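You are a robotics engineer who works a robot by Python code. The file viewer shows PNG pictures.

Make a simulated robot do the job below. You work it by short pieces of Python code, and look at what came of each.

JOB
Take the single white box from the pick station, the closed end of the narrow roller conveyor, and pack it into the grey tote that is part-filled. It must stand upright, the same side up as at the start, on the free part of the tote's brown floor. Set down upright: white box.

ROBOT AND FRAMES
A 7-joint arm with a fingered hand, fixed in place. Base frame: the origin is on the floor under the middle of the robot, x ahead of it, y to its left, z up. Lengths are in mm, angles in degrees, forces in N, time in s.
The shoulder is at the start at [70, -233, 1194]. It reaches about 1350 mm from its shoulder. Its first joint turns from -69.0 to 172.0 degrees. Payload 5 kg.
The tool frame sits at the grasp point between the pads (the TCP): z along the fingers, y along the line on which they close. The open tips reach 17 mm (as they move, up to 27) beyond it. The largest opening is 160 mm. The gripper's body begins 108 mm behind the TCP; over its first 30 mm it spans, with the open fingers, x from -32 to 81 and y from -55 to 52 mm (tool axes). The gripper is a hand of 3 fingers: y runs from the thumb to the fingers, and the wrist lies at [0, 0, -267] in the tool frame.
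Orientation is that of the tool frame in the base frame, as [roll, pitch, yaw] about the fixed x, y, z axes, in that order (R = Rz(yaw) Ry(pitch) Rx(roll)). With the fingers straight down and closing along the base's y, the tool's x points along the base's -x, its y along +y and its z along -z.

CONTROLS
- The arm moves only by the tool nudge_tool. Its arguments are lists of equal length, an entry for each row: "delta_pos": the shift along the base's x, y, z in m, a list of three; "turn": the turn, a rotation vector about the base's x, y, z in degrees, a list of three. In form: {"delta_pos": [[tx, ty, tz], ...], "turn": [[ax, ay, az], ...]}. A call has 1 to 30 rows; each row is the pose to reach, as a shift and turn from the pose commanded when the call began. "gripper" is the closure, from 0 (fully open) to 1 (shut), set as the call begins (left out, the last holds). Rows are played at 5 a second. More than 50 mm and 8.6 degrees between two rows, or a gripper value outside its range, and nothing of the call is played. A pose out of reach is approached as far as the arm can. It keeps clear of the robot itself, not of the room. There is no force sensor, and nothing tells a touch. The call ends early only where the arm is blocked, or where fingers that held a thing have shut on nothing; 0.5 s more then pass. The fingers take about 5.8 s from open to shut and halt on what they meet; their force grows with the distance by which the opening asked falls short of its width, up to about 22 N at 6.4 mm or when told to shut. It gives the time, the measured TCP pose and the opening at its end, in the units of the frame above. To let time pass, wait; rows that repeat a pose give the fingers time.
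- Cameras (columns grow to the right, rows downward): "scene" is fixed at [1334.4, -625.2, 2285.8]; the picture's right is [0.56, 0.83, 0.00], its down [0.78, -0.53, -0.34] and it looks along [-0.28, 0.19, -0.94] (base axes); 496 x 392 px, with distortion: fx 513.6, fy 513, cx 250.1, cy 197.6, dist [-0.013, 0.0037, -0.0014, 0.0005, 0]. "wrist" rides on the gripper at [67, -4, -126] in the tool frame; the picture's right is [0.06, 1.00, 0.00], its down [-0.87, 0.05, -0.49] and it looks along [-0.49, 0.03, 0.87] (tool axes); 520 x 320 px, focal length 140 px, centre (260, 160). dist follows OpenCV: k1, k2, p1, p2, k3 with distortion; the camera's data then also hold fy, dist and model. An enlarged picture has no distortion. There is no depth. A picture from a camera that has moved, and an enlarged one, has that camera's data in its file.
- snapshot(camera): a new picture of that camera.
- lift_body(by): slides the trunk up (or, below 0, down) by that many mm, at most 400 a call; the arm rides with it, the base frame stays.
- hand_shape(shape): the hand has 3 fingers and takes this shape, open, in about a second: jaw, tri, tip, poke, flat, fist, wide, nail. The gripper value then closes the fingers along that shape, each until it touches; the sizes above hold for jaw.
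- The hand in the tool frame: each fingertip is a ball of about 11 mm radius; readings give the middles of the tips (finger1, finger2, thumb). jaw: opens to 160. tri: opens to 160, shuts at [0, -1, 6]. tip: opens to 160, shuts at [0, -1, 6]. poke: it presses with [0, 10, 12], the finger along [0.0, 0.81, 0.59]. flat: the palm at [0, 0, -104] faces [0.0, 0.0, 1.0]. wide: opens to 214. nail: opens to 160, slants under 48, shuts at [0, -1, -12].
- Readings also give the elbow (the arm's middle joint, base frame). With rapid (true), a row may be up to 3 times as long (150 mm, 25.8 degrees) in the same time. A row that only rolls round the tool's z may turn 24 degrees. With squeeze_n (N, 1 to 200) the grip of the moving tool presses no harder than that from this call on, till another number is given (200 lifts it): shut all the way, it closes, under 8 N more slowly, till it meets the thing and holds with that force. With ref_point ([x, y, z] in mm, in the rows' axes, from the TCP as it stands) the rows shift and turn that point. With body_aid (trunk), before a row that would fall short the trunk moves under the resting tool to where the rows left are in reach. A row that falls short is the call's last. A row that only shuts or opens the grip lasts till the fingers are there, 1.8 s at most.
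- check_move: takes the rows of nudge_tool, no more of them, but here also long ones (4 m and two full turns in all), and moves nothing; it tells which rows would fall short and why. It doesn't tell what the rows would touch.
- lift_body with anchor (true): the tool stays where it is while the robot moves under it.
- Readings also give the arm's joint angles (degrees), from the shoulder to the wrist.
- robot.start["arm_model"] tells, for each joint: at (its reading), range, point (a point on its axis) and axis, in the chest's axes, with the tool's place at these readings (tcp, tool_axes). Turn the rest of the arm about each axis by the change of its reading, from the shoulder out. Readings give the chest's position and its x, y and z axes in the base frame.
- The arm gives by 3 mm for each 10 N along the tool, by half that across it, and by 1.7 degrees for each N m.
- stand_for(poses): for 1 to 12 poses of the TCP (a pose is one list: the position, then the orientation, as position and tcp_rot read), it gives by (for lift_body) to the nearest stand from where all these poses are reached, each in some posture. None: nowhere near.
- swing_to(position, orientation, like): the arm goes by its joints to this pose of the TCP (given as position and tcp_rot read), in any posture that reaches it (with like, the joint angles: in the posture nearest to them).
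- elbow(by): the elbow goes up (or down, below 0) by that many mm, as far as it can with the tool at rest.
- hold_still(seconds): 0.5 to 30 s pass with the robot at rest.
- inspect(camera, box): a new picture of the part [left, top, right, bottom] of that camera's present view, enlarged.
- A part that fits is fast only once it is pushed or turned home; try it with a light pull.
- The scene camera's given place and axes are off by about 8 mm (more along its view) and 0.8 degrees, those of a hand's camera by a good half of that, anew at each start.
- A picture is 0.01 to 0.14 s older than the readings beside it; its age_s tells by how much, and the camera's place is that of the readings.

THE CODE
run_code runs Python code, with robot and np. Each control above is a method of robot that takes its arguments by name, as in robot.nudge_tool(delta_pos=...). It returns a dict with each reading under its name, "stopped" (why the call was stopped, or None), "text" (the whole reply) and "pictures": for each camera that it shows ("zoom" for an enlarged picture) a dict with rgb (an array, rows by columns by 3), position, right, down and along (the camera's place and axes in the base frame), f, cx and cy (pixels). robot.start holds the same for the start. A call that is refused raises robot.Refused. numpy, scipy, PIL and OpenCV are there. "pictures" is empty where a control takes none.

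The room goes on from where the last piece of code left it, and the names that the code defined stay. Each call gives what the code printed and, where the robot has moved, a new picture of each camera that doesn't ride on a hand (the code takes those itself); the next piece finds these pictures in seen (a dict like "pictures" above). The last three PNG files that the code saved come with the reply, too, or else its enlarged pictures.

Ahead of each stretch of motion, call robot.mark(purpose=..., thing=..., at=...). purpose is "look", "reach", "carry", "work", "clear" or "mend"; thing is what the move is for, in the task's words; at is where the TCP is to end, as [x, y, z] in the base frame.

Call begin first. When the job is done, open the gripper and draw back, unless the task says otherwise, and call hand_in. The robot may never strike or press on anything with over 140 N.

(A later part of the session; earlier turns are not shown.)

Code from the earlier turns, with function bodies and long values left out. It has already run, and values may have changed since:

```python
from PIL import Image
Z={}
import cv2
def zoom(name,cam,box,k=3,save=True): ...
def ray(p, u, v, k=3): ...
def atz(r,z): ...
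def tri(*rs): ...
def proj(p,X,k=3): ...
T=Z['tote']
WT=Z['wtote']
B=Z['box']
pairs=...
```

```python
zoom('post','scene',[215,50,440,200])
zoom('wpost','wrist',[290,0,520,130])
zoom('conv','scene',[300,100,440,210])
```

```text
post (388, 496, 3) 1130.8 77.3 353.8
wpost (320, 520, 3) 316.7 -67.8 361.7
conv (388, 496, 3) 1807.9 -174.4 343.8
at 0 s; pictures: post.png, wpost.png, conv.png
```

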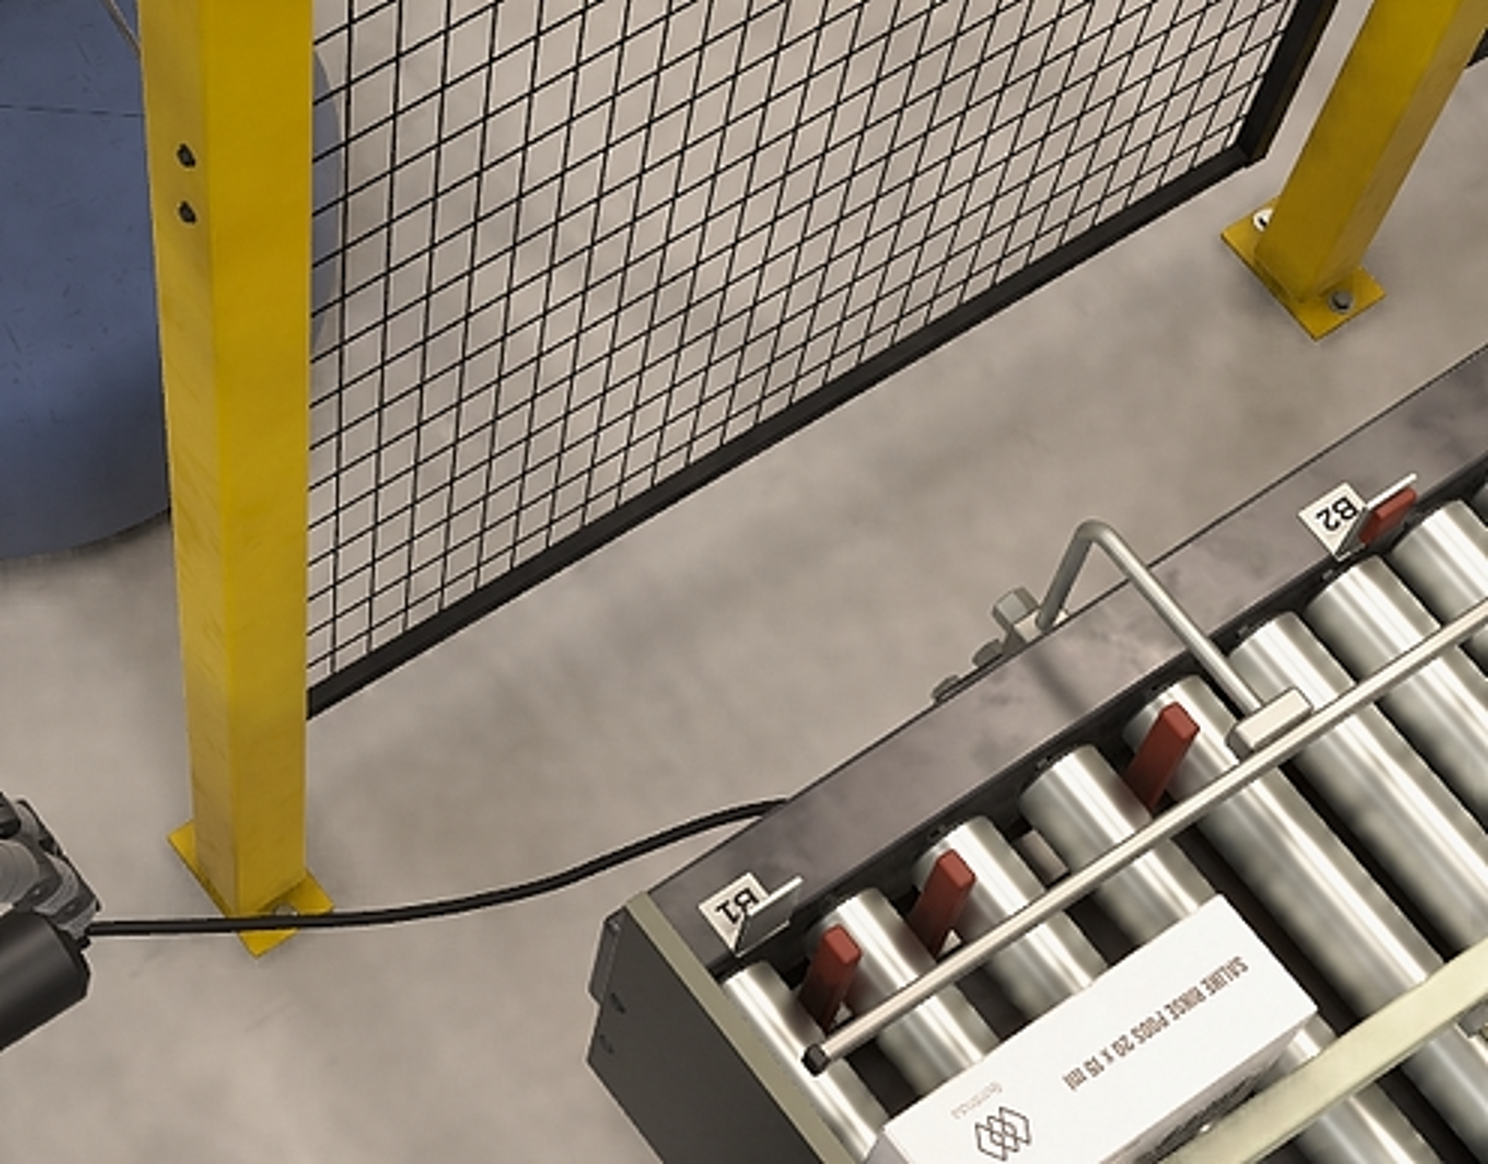

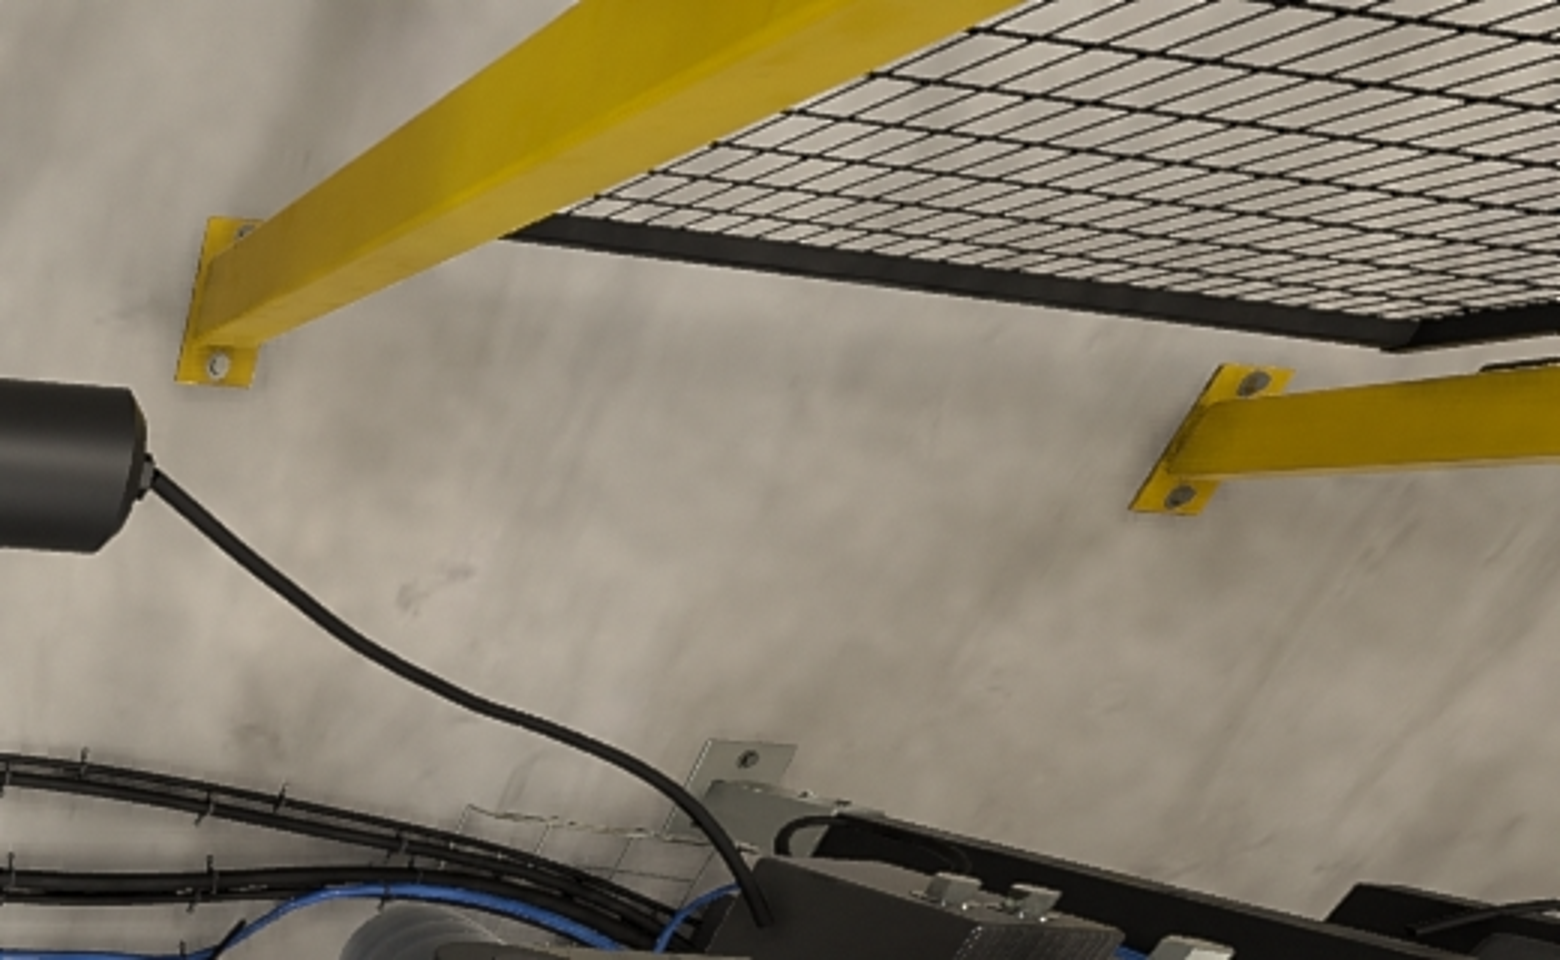

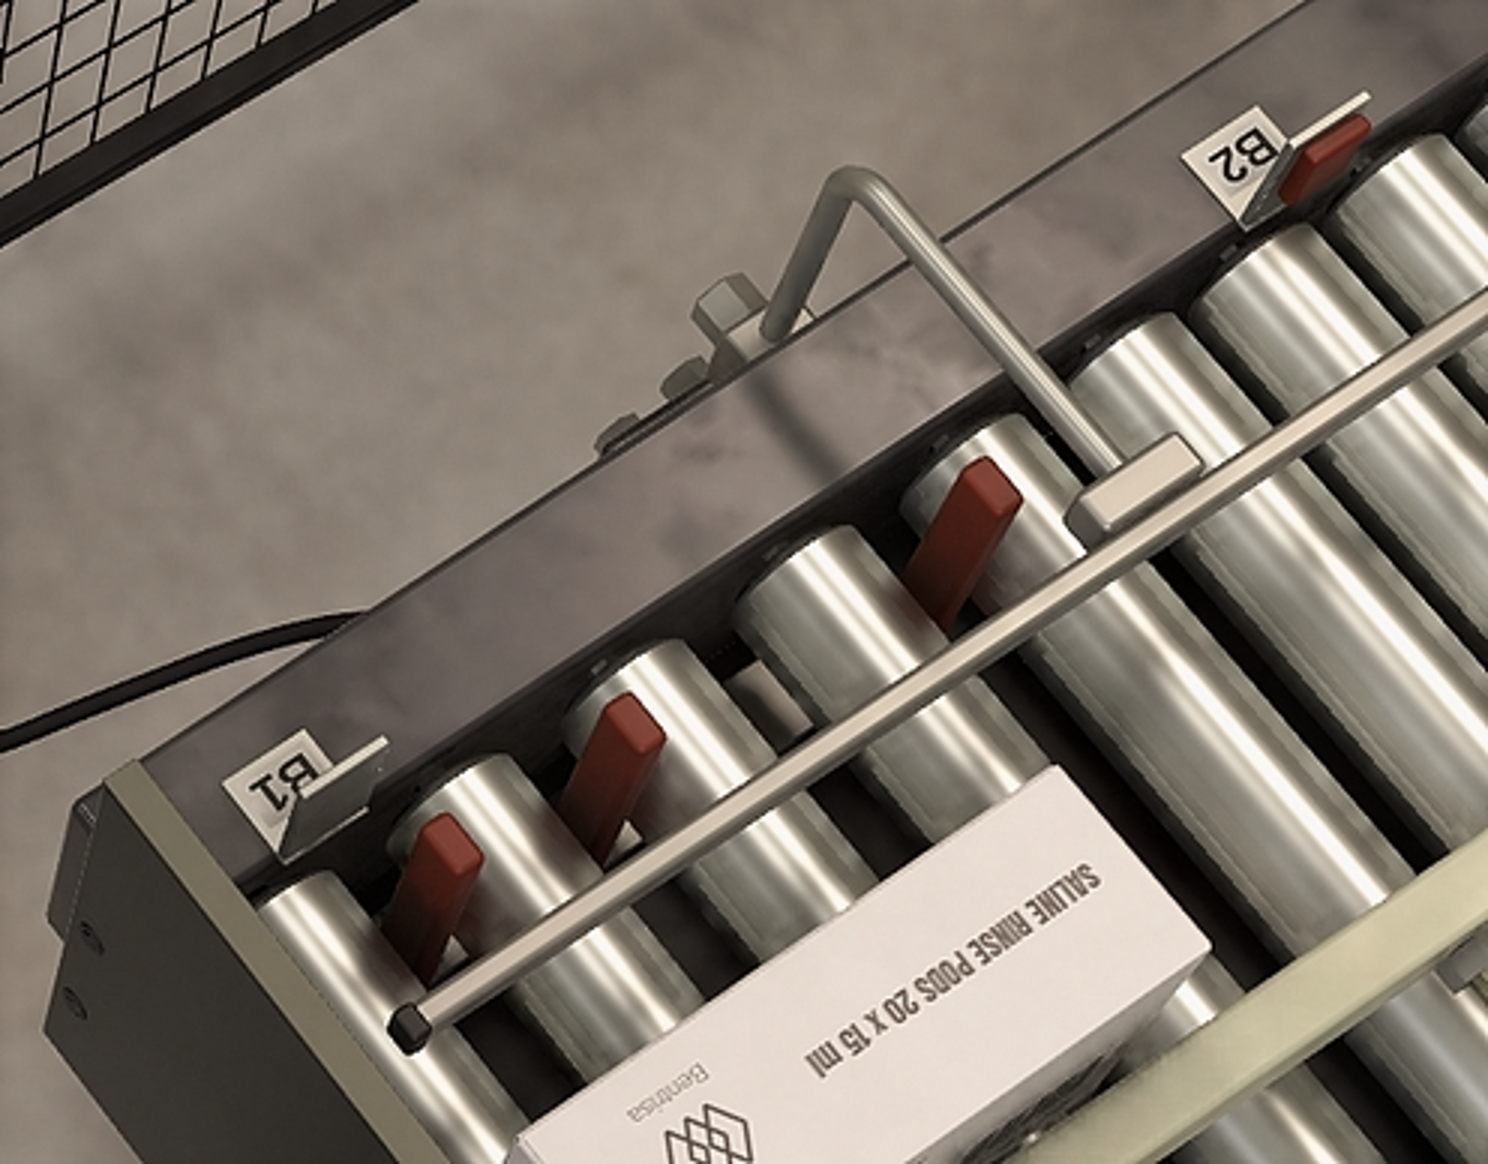

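```python
from scipy.spatial.transform import Rotation as Rot
from scipy.optimize import least_squares
def isscene(p): return p['position'][2]>2000
def corr(p,th):
    t=th[:6] if isscene(p) else th[6:12]
    R=np.array([p['right'],p['down'],p['along']]).T
    u,_,vt=np.linalg.svd(R);R=u@vt
    R2=R@Rot.from_rotvec(np.radians(t[:3])).as_matrix()
    q=dict(p);q['position']=np.array(p['position'])+R@t[3:6];q['right'],q['down'],q['along']=R2.T
    return q
obs={k:[('tote',a),('wtote',b)] for k,(a,b) in pairs.items()}
obs.update({'p1a':[('post',(167,838)),('wpost',(209,217))],'p1b':[('post',(257,955)),('wpost',(176,381))],'p1c':[('post',(332,906)),('wpost',(250,387))],
'p2a':[('post',(1221,234)),('wpost',(1222,364))],'p2b':[('post',(1316,337)),('wpost',(1131,510))],'p2c':[('post',(1385,293)),('wpost',(1198,515))],
'peg3':[('conv',(991,488)),('wr',(1262,551))],'peg2':[('conv',(634,725)),('wr',(968,540))],
'bx_my':[('box',(1027,107)),('wr',(1141,838))],
'stud':[('tote',(1277,316)),('wl',(1378,608))],
'thj':[('hand',(347,943)),('wl',(622,465))],
})
def toolpt(r,v): return np.array(r['position'])+Rot.from_euler('xyz',r['tcp_rot'],degrees=True).apply(v)
for i in range(3):
    X=toolpt(robot.start,robot.start['fingertips'][i]); print(X.round(1),proj(Z['hand'],X).round(),proj(Z['wl'],X).round(),proj(Z['wr'],X).round())
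del obs['thj']
groups=[['j23','j34','c45','c5','c5l','c45l','logo3','logo5'],['p1a','p1b','p1c','p2a','p2b','p2c'],['peg2','peg3']]
known=[]
def BA(verbose=True):
    names=list(obs)
    X0=[tri(*[ray(Z[n],*uv) for n,uv in obs[k]])[0] for k in names]
    def res(x):
        th=x[:12];P=dict(zip(names,x[12:].reshape(-1,3)))
        C={n:corr(Z[n],th) for n in Z}
        r=[]
        for k in names:
            for n,uv in obs[k]: r+=list((proj(C[n],P[k])-uv)/2.0)
        for n,uv,X,s in known: r+=list((proj(C[n],X)-uv)/s)
        for g in groups:
            z=np.array([P[k][2] for k in g]); r+=list((z-z.mean())/0.7)
        r.append((P['p1a'][2]-7)/4)
        r+=list(th/np.array([.5,.5,.5,5,5,10,.3,.3,.3,3,3,4]))
        return np.array(r)
    s=least_squares(res,np.r_[np.zeros(12),np.ravel(X0)],x_scale='jac')
    cov=np.linalg.inv(s.jac.T@s.jac);sd=np.sqrt(np.diag(cov))
    th=s.x[:12];P=dict(zip(names,s.x[12:].reshape(-1,3)))
    print('cost',s.cost,'th',th.round(2),'sd',sd[:12].round(2))
    if verbose:
        for i,k in enumerate(names): print(k,P[k].round(1),sd[12+3*i:15+3*i].round(1),[np.round(proj(corr(Z[n],th),P[k])-uv,1).tolist() for n,uv in obs[k]])
    return th,P
th,P=BA()
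for i in range(3):
    X=toolpt(robot.start,robot.start['fingertips'][i]); print(X.round(1),proj(corr(Z['hand'],th),X).round(),proj(corr(Z['wl'],th),X).round(),proj(corr(Z['wr'],th),X).round())
```

```text
[ 811.6 -400.   936.4] [991. 469.] [2298.  434.] [460. 226.]
[ 842.2 -399.6  936.7] [1078.  588.] [2206.  673.] [399. 385.]
[ 827.3 -581.7  938.2] [ 232. 1026.] [603. 481.] [-670.  257.]
cost 10.079929605847422 th [-0.44 -0.83  0.13 -1.25  1.22  5.47  0.2   0.32  0.18  0.51  0.69 -1.87] sd [0.15 0.17 0.25 4.12 3.79 8.03 0.18 0.18 0.22 2.79 2.82 3.39]
j23 [ 776.3 -839.   774.5] [3.7 3.5 4.1] [[2.4, 0.8], [-0.8, -0.4]]
j34 [ 845.2 -839.7  774.5] [3.7 3.5 4. ] [[-0.7, -1.1], [-0.1, 0.8]]
c45 [ 914.6 -840.8  774.7] [3.7 3.5 4. ] [[-0.1, -0.1], [0.0, 0.1]]
c5 [ 982.6 -841.4  775. ] [3.8 3.6 4. ] [[-2.4, -0.0], [1.6, 0.3]]
c5l [  983.1 -1033.3   775.1] [4.1 4.3 4.1] [[-1.1, 0.3], [0.9, -0.5]]
c45l [  915.3 -1032.6   774.2] [4.1 4.3 4.1] [[1.5, -0.1], [-1.0, 0.3]]
logo3 [ 809.5 -797.5  774.9] [3.6 3.4 4. ] [[-0.0, 0.6], [0.2, -0.4]]
logo5 [ 948.1 -993.   774.8] [4.  4.1 4.1] [[0.9, 0.7], [-0.3, -0.7]]
b45 [ 914.6 -840.5  653.5] [3.9 3.7 4.6] [[-0.4, -0.1], [0.2, 0.2]]
p1a [ 487.2 -150.3    5.9] [5.8 4.8 3.8] [[-0.6, -1.0], [-0.2, 0.9]]
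p1b [ 600.3 -148.4    5.8] [5.6 4.8 3.9] [[-0.9, 0.3], [1.1, 0.5]]
p1c [599.9 -81.4   5.9] [5.7 4.9 3.9] [[0.6, -0.1], [-0.7, -0.4]]
p2a [528.3 802.    5.8] [7.9 8.4 3.9] [[-0.6, -0.2], [0.4, 0.8]]
p2b [641.1 803.    5.9] [7.7 8.4 3.9] [[0.4, 1.0], [0.3, -0.8]]
p2c [641.1 871.5   5.9] [8.  8.7 3.9] [[0.4, 0.6], [0.0, -0.7]]
peg3 [1002.6  123.9  782.7] [4.5 4.7 3.2] [[-0.2, -1.0], [-0.6, 1.1]]
peg2 [1002.7  -12.3  783. ] [4.1 4.1 3.2] [[0.4, -1.6], [-1.7, 0.4]]
bx_my [1095.9   47.6  855.4] [4.3 4.3 3.2] [[-0.1, 1.2], [1.6, -1.0]]
stud [ 958.9 -500.7  734.6] [3.6 3.1 3.7] [[0.2, -0.1], [-0.2, -0.0]]
[ 811.6 -400.   936.4] [1102.  405.] [2271.  433.] [442. 225.]
[ 842.2 -399.6  936.7] [1190.  524.] [2184.  669.] [384. 382.]
[ 827.3 -581.7  938.2] [345. 966.] [598. 483.] [-673.  258.]
at 0 s; pictures: none, as the robot has not moved
```

```python
def up(n,k=3):
    p=Z[n];h,w=p['rgb'].shape[:2]
    return np.array(Image.fromarray(p['rgb']).resize((w*k,h*k),Image.BICUBIC))
def ball(im,c,X,r,col=(0,255,0)):
    d=X-c['position'];L=np.linalg.norm(d);d/=L
    a=np.cross(d,[1,0,0]);a/=np.linalg.norm(a);b=np.cross(d,a)
    pts=np.array([proj(c,X+r*(np.cos(t)*a+np.sin(t)*b)) for t in np.linspace(0,2*np.pi,40)])
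    cv2.polylines(im,[pts.astype(np.int32)],True,col,1)
for n in ('hand','wl','wr'):
    im=up(n);c=corr(Z[n],th)
    for i in range(3): ball(im,c,toolpt(robot.start,robot.start['fingertips'][i]),11)
    Image.fromarray(im).save(n+'_o.png')
```

```text
at 0 s; pictures: hand_o.png, wl_o.png, wr_o.png
```

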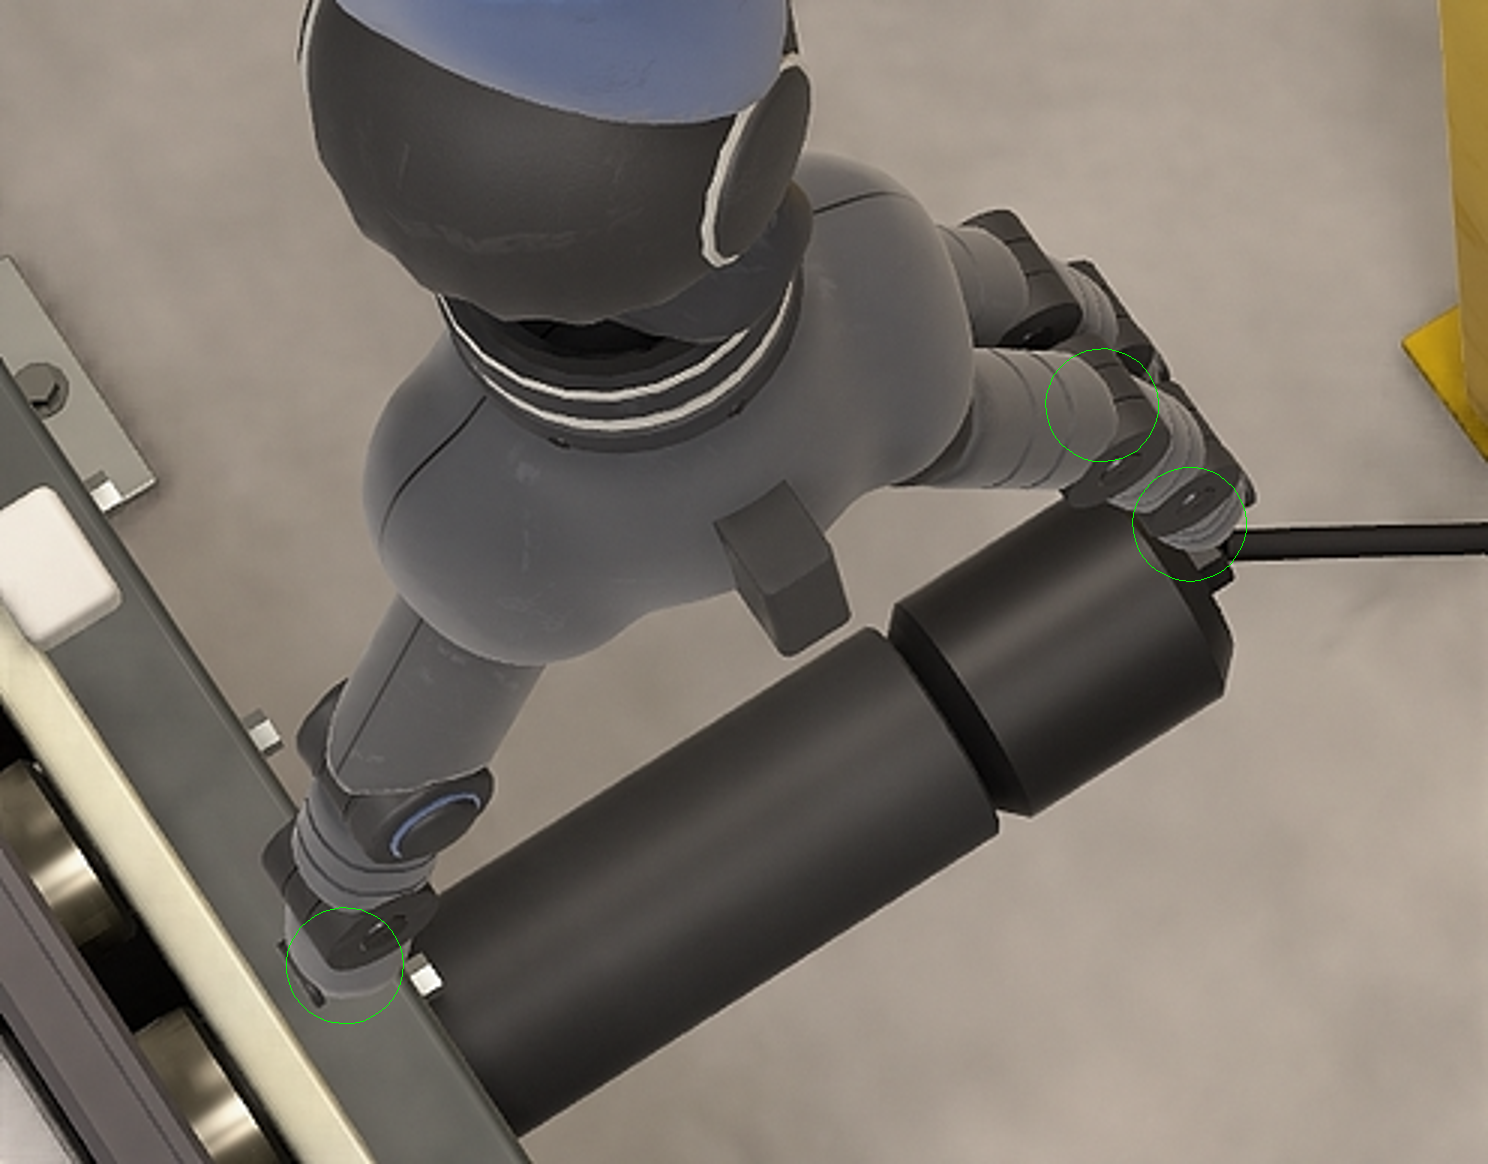

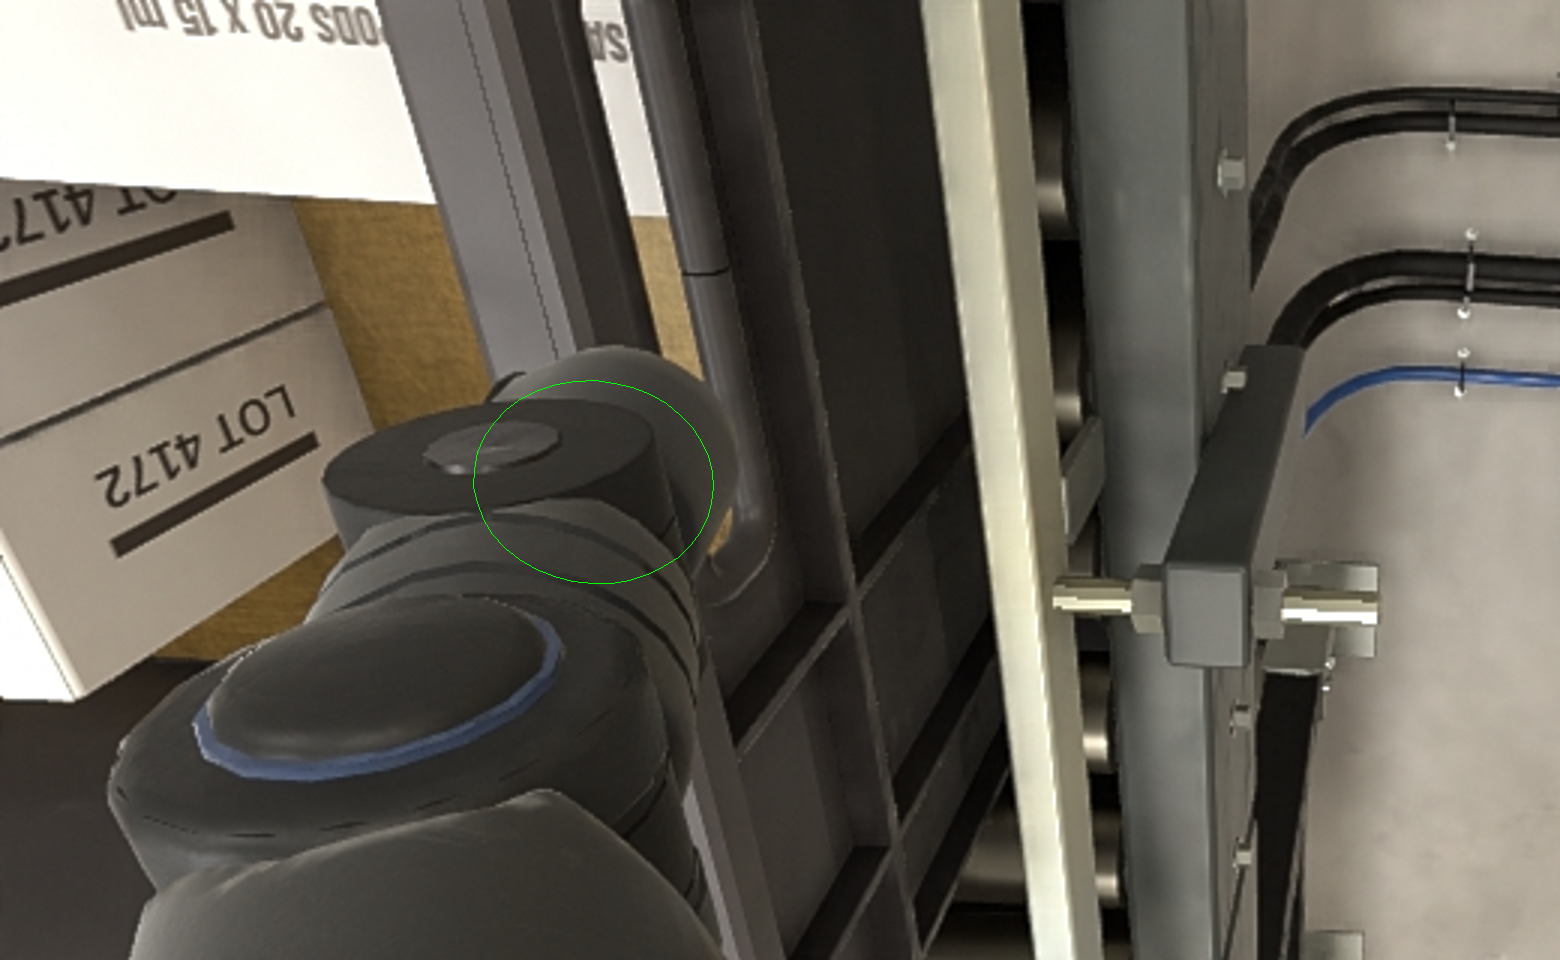

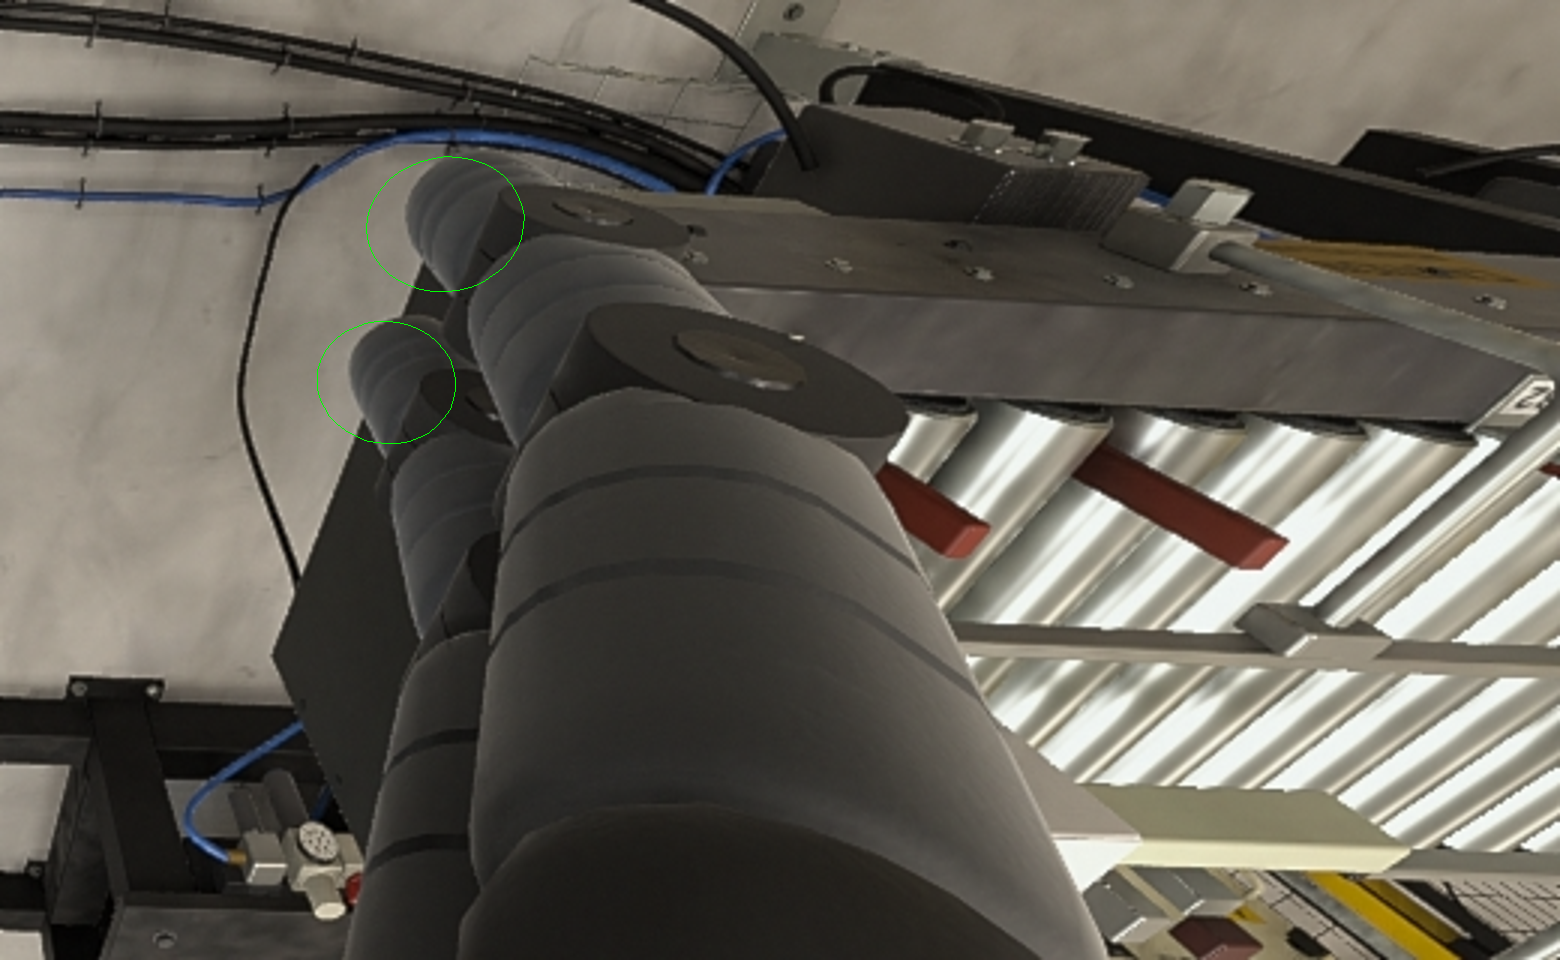

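```python
ft=[toolpt(robot.start,robot.start['fingertips'][i]) for i in range(3)]
known=[('hand',(346,942),ft[2],7),('hand',(1194,499),ft[1],7),('wl',(615,460),ft[2],10),('wr',(478,218),ft[0],8),('wr',(415,376),ft[1],8)]
th,P=BA()
C={n:corr(Z[n],th) for n in Z}
zb=P['bx_my'][2]
bq=[(289,617),(1027,107),(1242,355),(499,880)]
BP=np.array([atz(ray(C['box'],*q),zb) for q in bq]);print(BP.round(1),[round(np.linalg.norm(BP[i]-BP[(i+1)%4]),1) for i in range(4)],BP.mean(0))
zt=P['c5'][2]
for q in [(478,513),(484,511),(856,266),(632,780),(229,1046),(401,382),(780,146)]: print('tote top',q,atz(ray(C['tote'],*q),zt).round(1))
zf=P['b45'][2]
for q in [(556,556),(900,333),(692,806),(322,1058)]: print('tote floor',q,atz(ray(C['tote'],*q),zf).round(1))
# rim inner edge (+y side): intersect scene rays with plane of wrist line
def plane(c,a,b):
    o,d1=ray(c,*a);_,d2=ray(c,*b);return o,np.cross(d1,d2)
def hit(r,pl):
    o,d=r;return o+d*((pl[0]-o)@pl[1])/(d@pl[1])
pl=plane(C['wtote'],(918,0),(1074,505))
for q in [(700,10),(905,335),(1095,625)]: print('rim',hit(ray(C['tote'],*q),pl).round(1))
pl=plane(C['wr'],(1085,785),(1325,790))
for q in [(520,958),(1000,622),(1480,292)]: print('guide inner top',hit(ray(C['box'],*q),pl).round(1))
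pl=plane(C['wr'],(960,632),(1550,660))
for q in [(425,1015),(900,682),(1480,305)]: print('rod',hit(ray(C['conv'],*q),pl).round(1))
zoom('gap','scene',[120,235,220,335])
zoom('wgap','wrist',[0,140,160,280])
zoom('tote2','scene',[0,150,250,392])
```

```text
cost 11.840440507050173 th [-0.54 -0.87  0.09 -1.02  3.08  7.48  0.12  0.3   0.12 -2.93  2.02  1.24] sd [0.13 0.14 0.21 3.77 3.42 6.14 0.16 0.16 0.18 0.79 0.79 0.92]
j23 [ 779.9 -841.8  773.3] [1.6 1.8 2.1] [[2.6, 0.6], [-1.0, -0.3]]
j34 [ 848.7 -842.4  773.4] [1.6 1.8 2.1] [[-0.6, -1.2], [-0.1, 0.9]]
c45 [ 918.  -843.5  773.6] [1.7 1.8 2.1] [[-0.2, -0.2], [0.1, 0.2]]
c5 [ 985.9 -844.1  774. ] [1.8 1.9 2.1] [[-2.6, -0.0], [1.7, 0.3]]
c5l [  986.6 -1035.9   774.2] [2.4 2.7 2.2] [[-1.1, 0.4], [1.0, -0.6]]
c45l [  918.9 -1035.2   773.2] [2.3 2.7 2.2] [[1.6, 0.0], [-1.0, 0.2]]
logo3 [ 813.  -800.3  773.8] [1.5 1.7 2.1] [[0.1, 0.5], [0.1, -0.3]]
logo5 [ 951.6 -995.6  773.8] [2.2 2.5 2.2] [[0.9, 0.8], [-0.2, -0.8]]
b45 [ 918.2 -843.4  652.5] [1.9 2.  2.8] [[-0.4, -0.1], [0.2, 0.2]]
p1a [ 491.9 -155.4    5.5] [3.3 2.8 3.7] [[-0.4, -1.0], [-0.3, 0.8]]
p1b [ 604.7 -153.4    5.4] [3.1 2.8 3.8] [[-0.7, 0.3], [1.0, 0.4]]
p1c [604.3 -86.6   5.5] [3.2 2.9 3.8] [[0.7, -0.2], [-0.8, -0.5]]
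p2a [532.4 794.3   5.4] [5.5 6.1 3.8] [[-0.7, -0.3], [0.4, 0.9]]
p2b [644.8 795.5   5.5] [5.3 6.1 3.8] [[0.3, 0.9], [0.4, -0.7]]
p2c [644.8 863.8   5.5] [5.6 6.4 3.8] [[0.3, 0.5], [0.1, -0.6]]
peg3 [1005.1  119.9  780.8] [2.5 2.9 1.8] [[-0.2, -1.0], [-0.6, 1.2]]
peg2 [1005.4  -16.   781.2] [2.1 2.4 1.7] [[0.4, -1.5], [-1.7, 0.3]]
bx_my [1098.3   43.9  853.7] [2.4 2.6 1.8] [[-0.1, 1.3], [1.6, -1.0]]
stud [ 962.1 -503.9  733.3] [1.3 1.  2.1] [[-0.0, 0.0], [0.0, 0.0]]
[[1100.1 -147.6  853.7]
 [1098.1   44.1  853.7]
 [1164.4   45.3  853.7]
 [1166.9 -146.9  853.7]] [np.float64(191.8), np.float64(66.4), np.float64(192.3), np.float64(66.8)] [1132.36389151  -51.27574109  853.69646079]
tote top (478, 513) [ 849.5 -842.4  774. ]
tote top (484, 511) [ 850.2 -839.8  774. ]
tote top (856, 266) [ 847.2 -649.5  774. ]
tote top (632, 780) [ 986.6 -843.2  774. ]
tote top (229, 1046) [  986.7 -1035.5   774. ]
tote top (401, 382) [ 779.2 -842.5  774. ]
tote top (780, 146) [ 780.1 -649.3  774. ]
tote floor (556, 556) [ 848.8 -839.3  652.5]
tote floor (900, 333) [ 848.1 -650.8  652.5]
tote floor (692, 806) [ 984.1 -843.8  652.5]
tote floor (322, 1058) [  986.7 -1036.3   652.5]
rim [ 741.3 -645.5  864. ]
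rim [ 912.5 -646.4  861.5]
rim [1058.9 -644.8  862.8]
guide inner top [1174.  -129.2  780.6]
guide inner top [ 1.173e+03 -2.000e-01  7.797e+02]
guide inner top [1173.   132.1  778. ]
rod [1045.8 -127.2  793.8]
rod [1042.8   49.2  798.6]
rod [1045.3  270.2  798.3]
gap (388, 496, 3) 1980.0 557.5 -144.5
wgap (320, 520, 3) 320.2 594.3 45.7
tote2 (388, 496, 3) 817.4 403.2 75.8
at 0 s; pictures: gap.png, wgap.png, tote2.png
```

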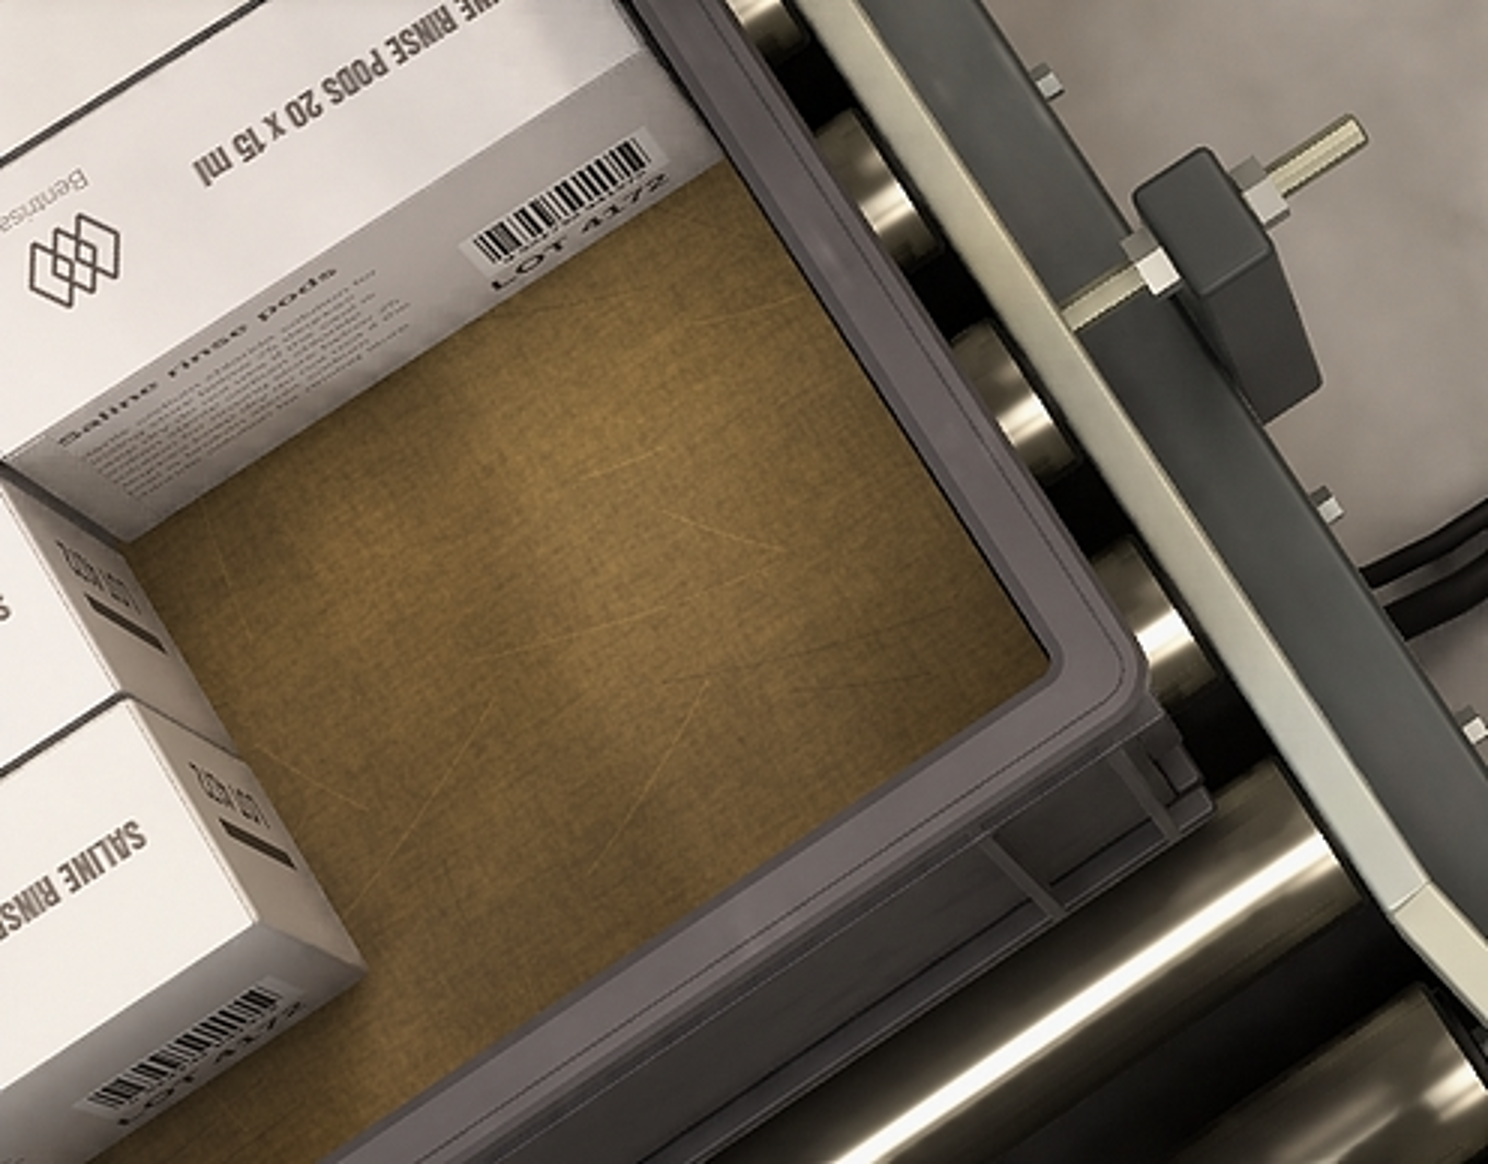

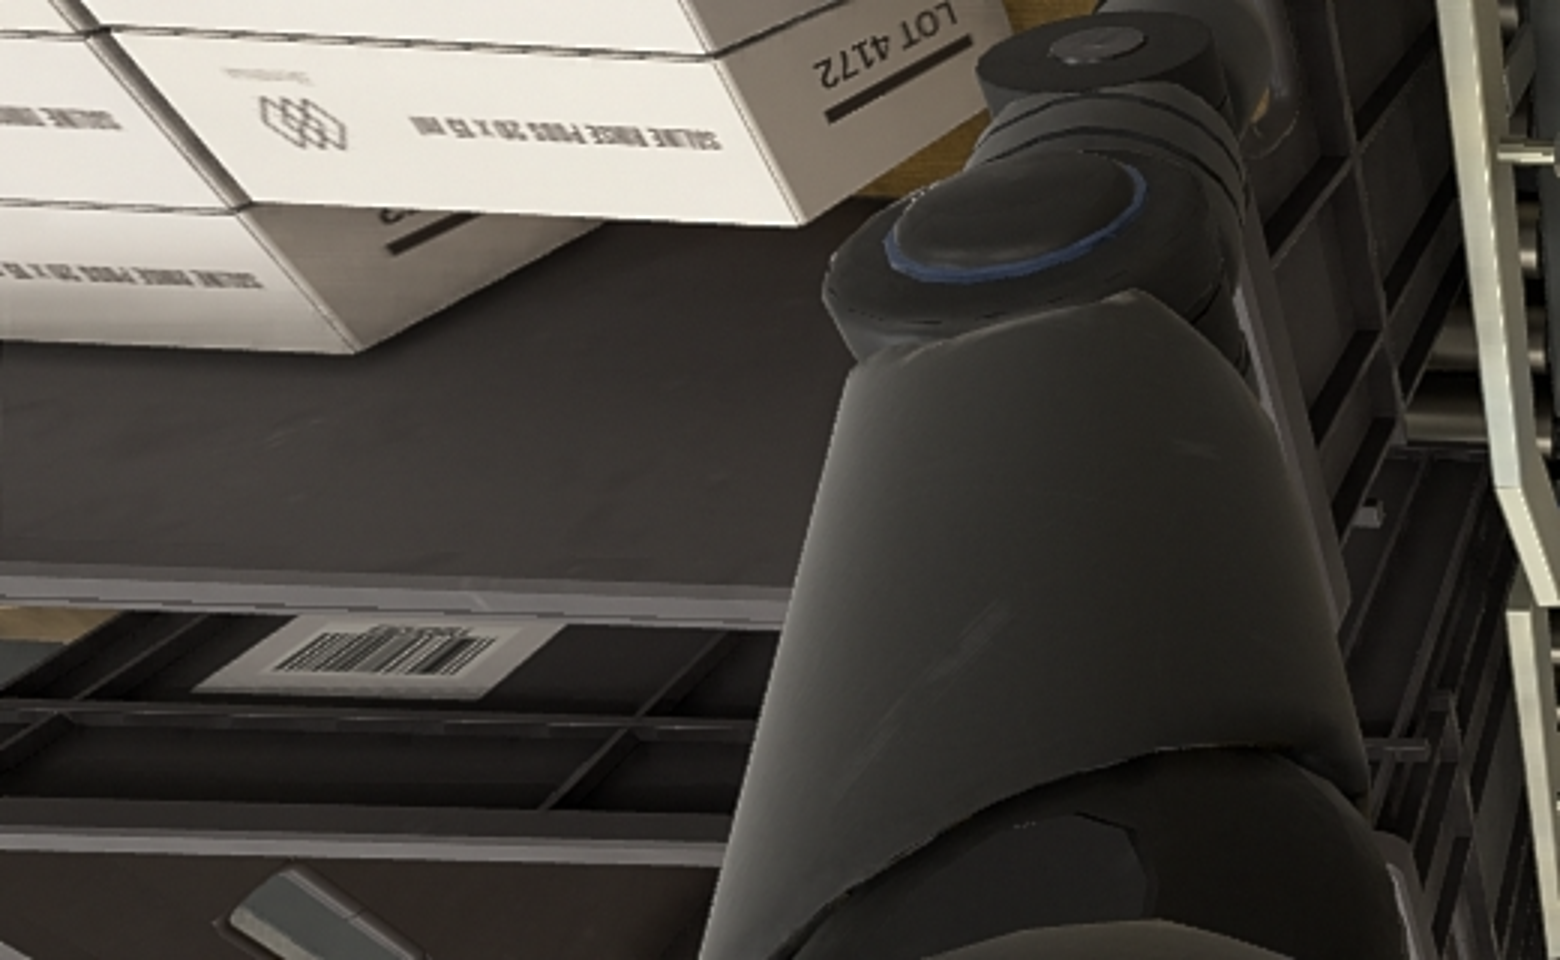

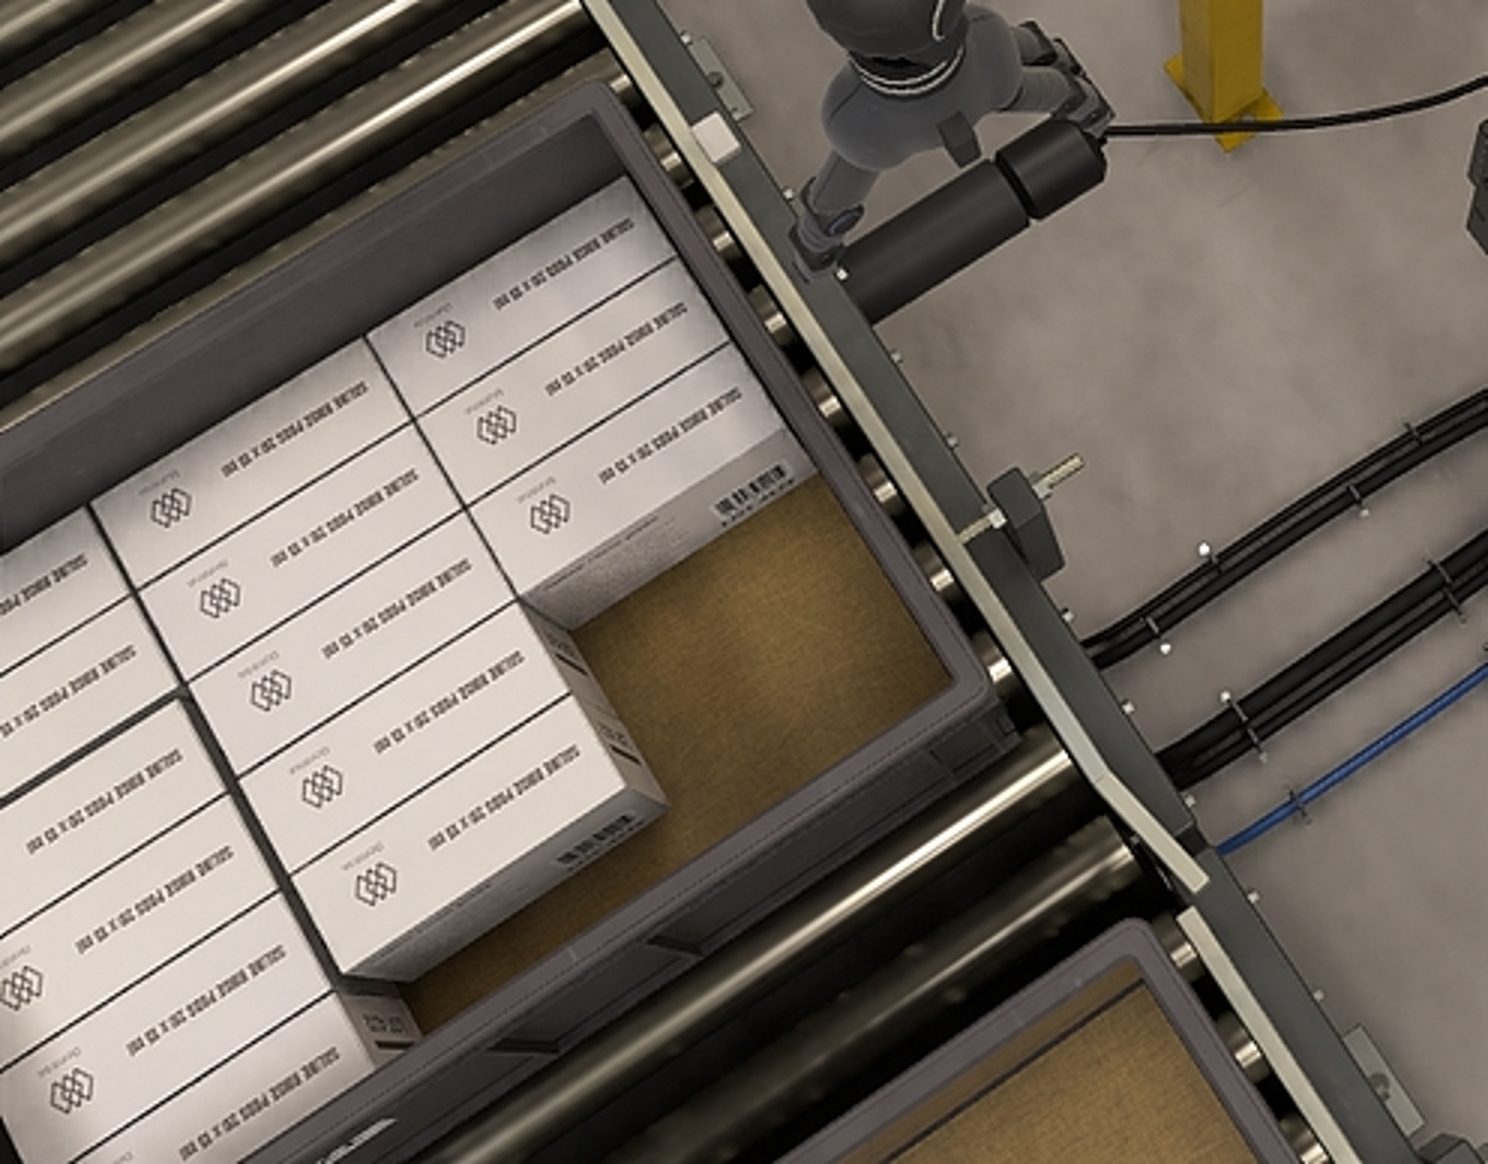

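```python
C={n:corr(Z[n],th) for n in Z}
zoom('posttop','scene',[130,0,330,160]);C['posttop']=corr(Z['posttop'],th)
zoom('arm','scene',[0,0,220,175]);C['arm']=corr(Z['arm'],th)
for q in [(197,860),(238,914),(304,875)]: print('post foot',atz(ray(C['post'],*q),6).round(1))
for z in range(0,2001,200): print(z,proj(C['posttop'],[578,-150,z]).round())
R0=Rot.from_euler('xyz',robot.start['tcp_rot'],degrees=True);p0=np.array(robot.start['position'])
for yaw in (90,-90):
    r=robot.check_move(delta_pos=[((np.array([1132,-51,825])-p0)/1000).tolist()],turn=[[0,0,yaw]]);print(r['text'])
    print({k:v for k,v in r.items() if k not in('text','pictures')})
print(robot.stand_for(poses=[[1132,-51,825,180,0,90]])['text'])
```

```text
posttop (388, 496, 3) 1242.1 296.8 478.7
arm (388, 496, 3) 1134.2 558.5 437.5
post foot [ 519.6 -147.4    6. ]
post foot [ 571.2 -146.5    6. ]
post foot [573.1 -90.2   6. ]
0 [ 899. 1288.]
200 [ 894. 1168.]
400 [ 889. 1025.]
600 [883. 853.]
800 [875. 644.]
1000 [866. 381.]
1200 [854.  42.]
1400 [ 838. -410.]
1600 [  815. -1045.]
1800 [  780. -2003.]
2000 [  723. -3614.]
would fall short: row 1 (row 1: joint 3 at its end (1 is at the shoulder); short by 88.0 mm and 14.0 degrees; another posture of the arm reaches the last pose; with body_aid the robot looks for a place from which the rows are in reach)
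fingertips at the last pose, as now bent (base frame): [[1041.0, -65.0, 820.0], [1041.0, -35.0, 820.0], [1223.0, -50.0, 822.0]]
{'stopped': None, 'would fall short': 'row 1 (row 1: joint 3 at its end (1 is at the shoulder); short by 88.0 mm and 14.0 degrees; another posture of the arm reaches the last pose; with body_aid the robot looks for a place from which the rows are in reach)', 'fingertips at the last pose, as now bent (base frame)': [[1041.0, -65.0, 820.0], [1041.0, -35.0, 820.0], [1223.0, -50.0, 822.0]]}
would fall short: row 1 (row 1: joint 3 at its end (1 is at the shoulder); short by 88.0 mm and 14.0 degrees; another posture of the arm reaches the last pose; with body_aid the robot looks for a place from which the rows are in reach)
fingertips at the last pose, as now bent (base frame): [[1221.0, -35.0, 820.0], [1221.0, -65.0, 820.0], [1039.0, -50.0, 822.0]]
{'stopped': None, 'would fall short': 'row 1 (row 1: joint 3 at its end (1 is at the shoulder); short by 88.0 mm and 14.0 degrees; another posture of the arm reaches the last pose; with body_aid the robot looks for a place from which the rows are in reach)', 'fingertips at the last pose, as now bent (base frame)': [[1221.0, -35.0, 820.0], [1221.0, -65.0, 820.0], [1039.0, -50.0, 822.0]]}
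by: None
at 0 s; pictures: scene, posttop.png, arm.png
```

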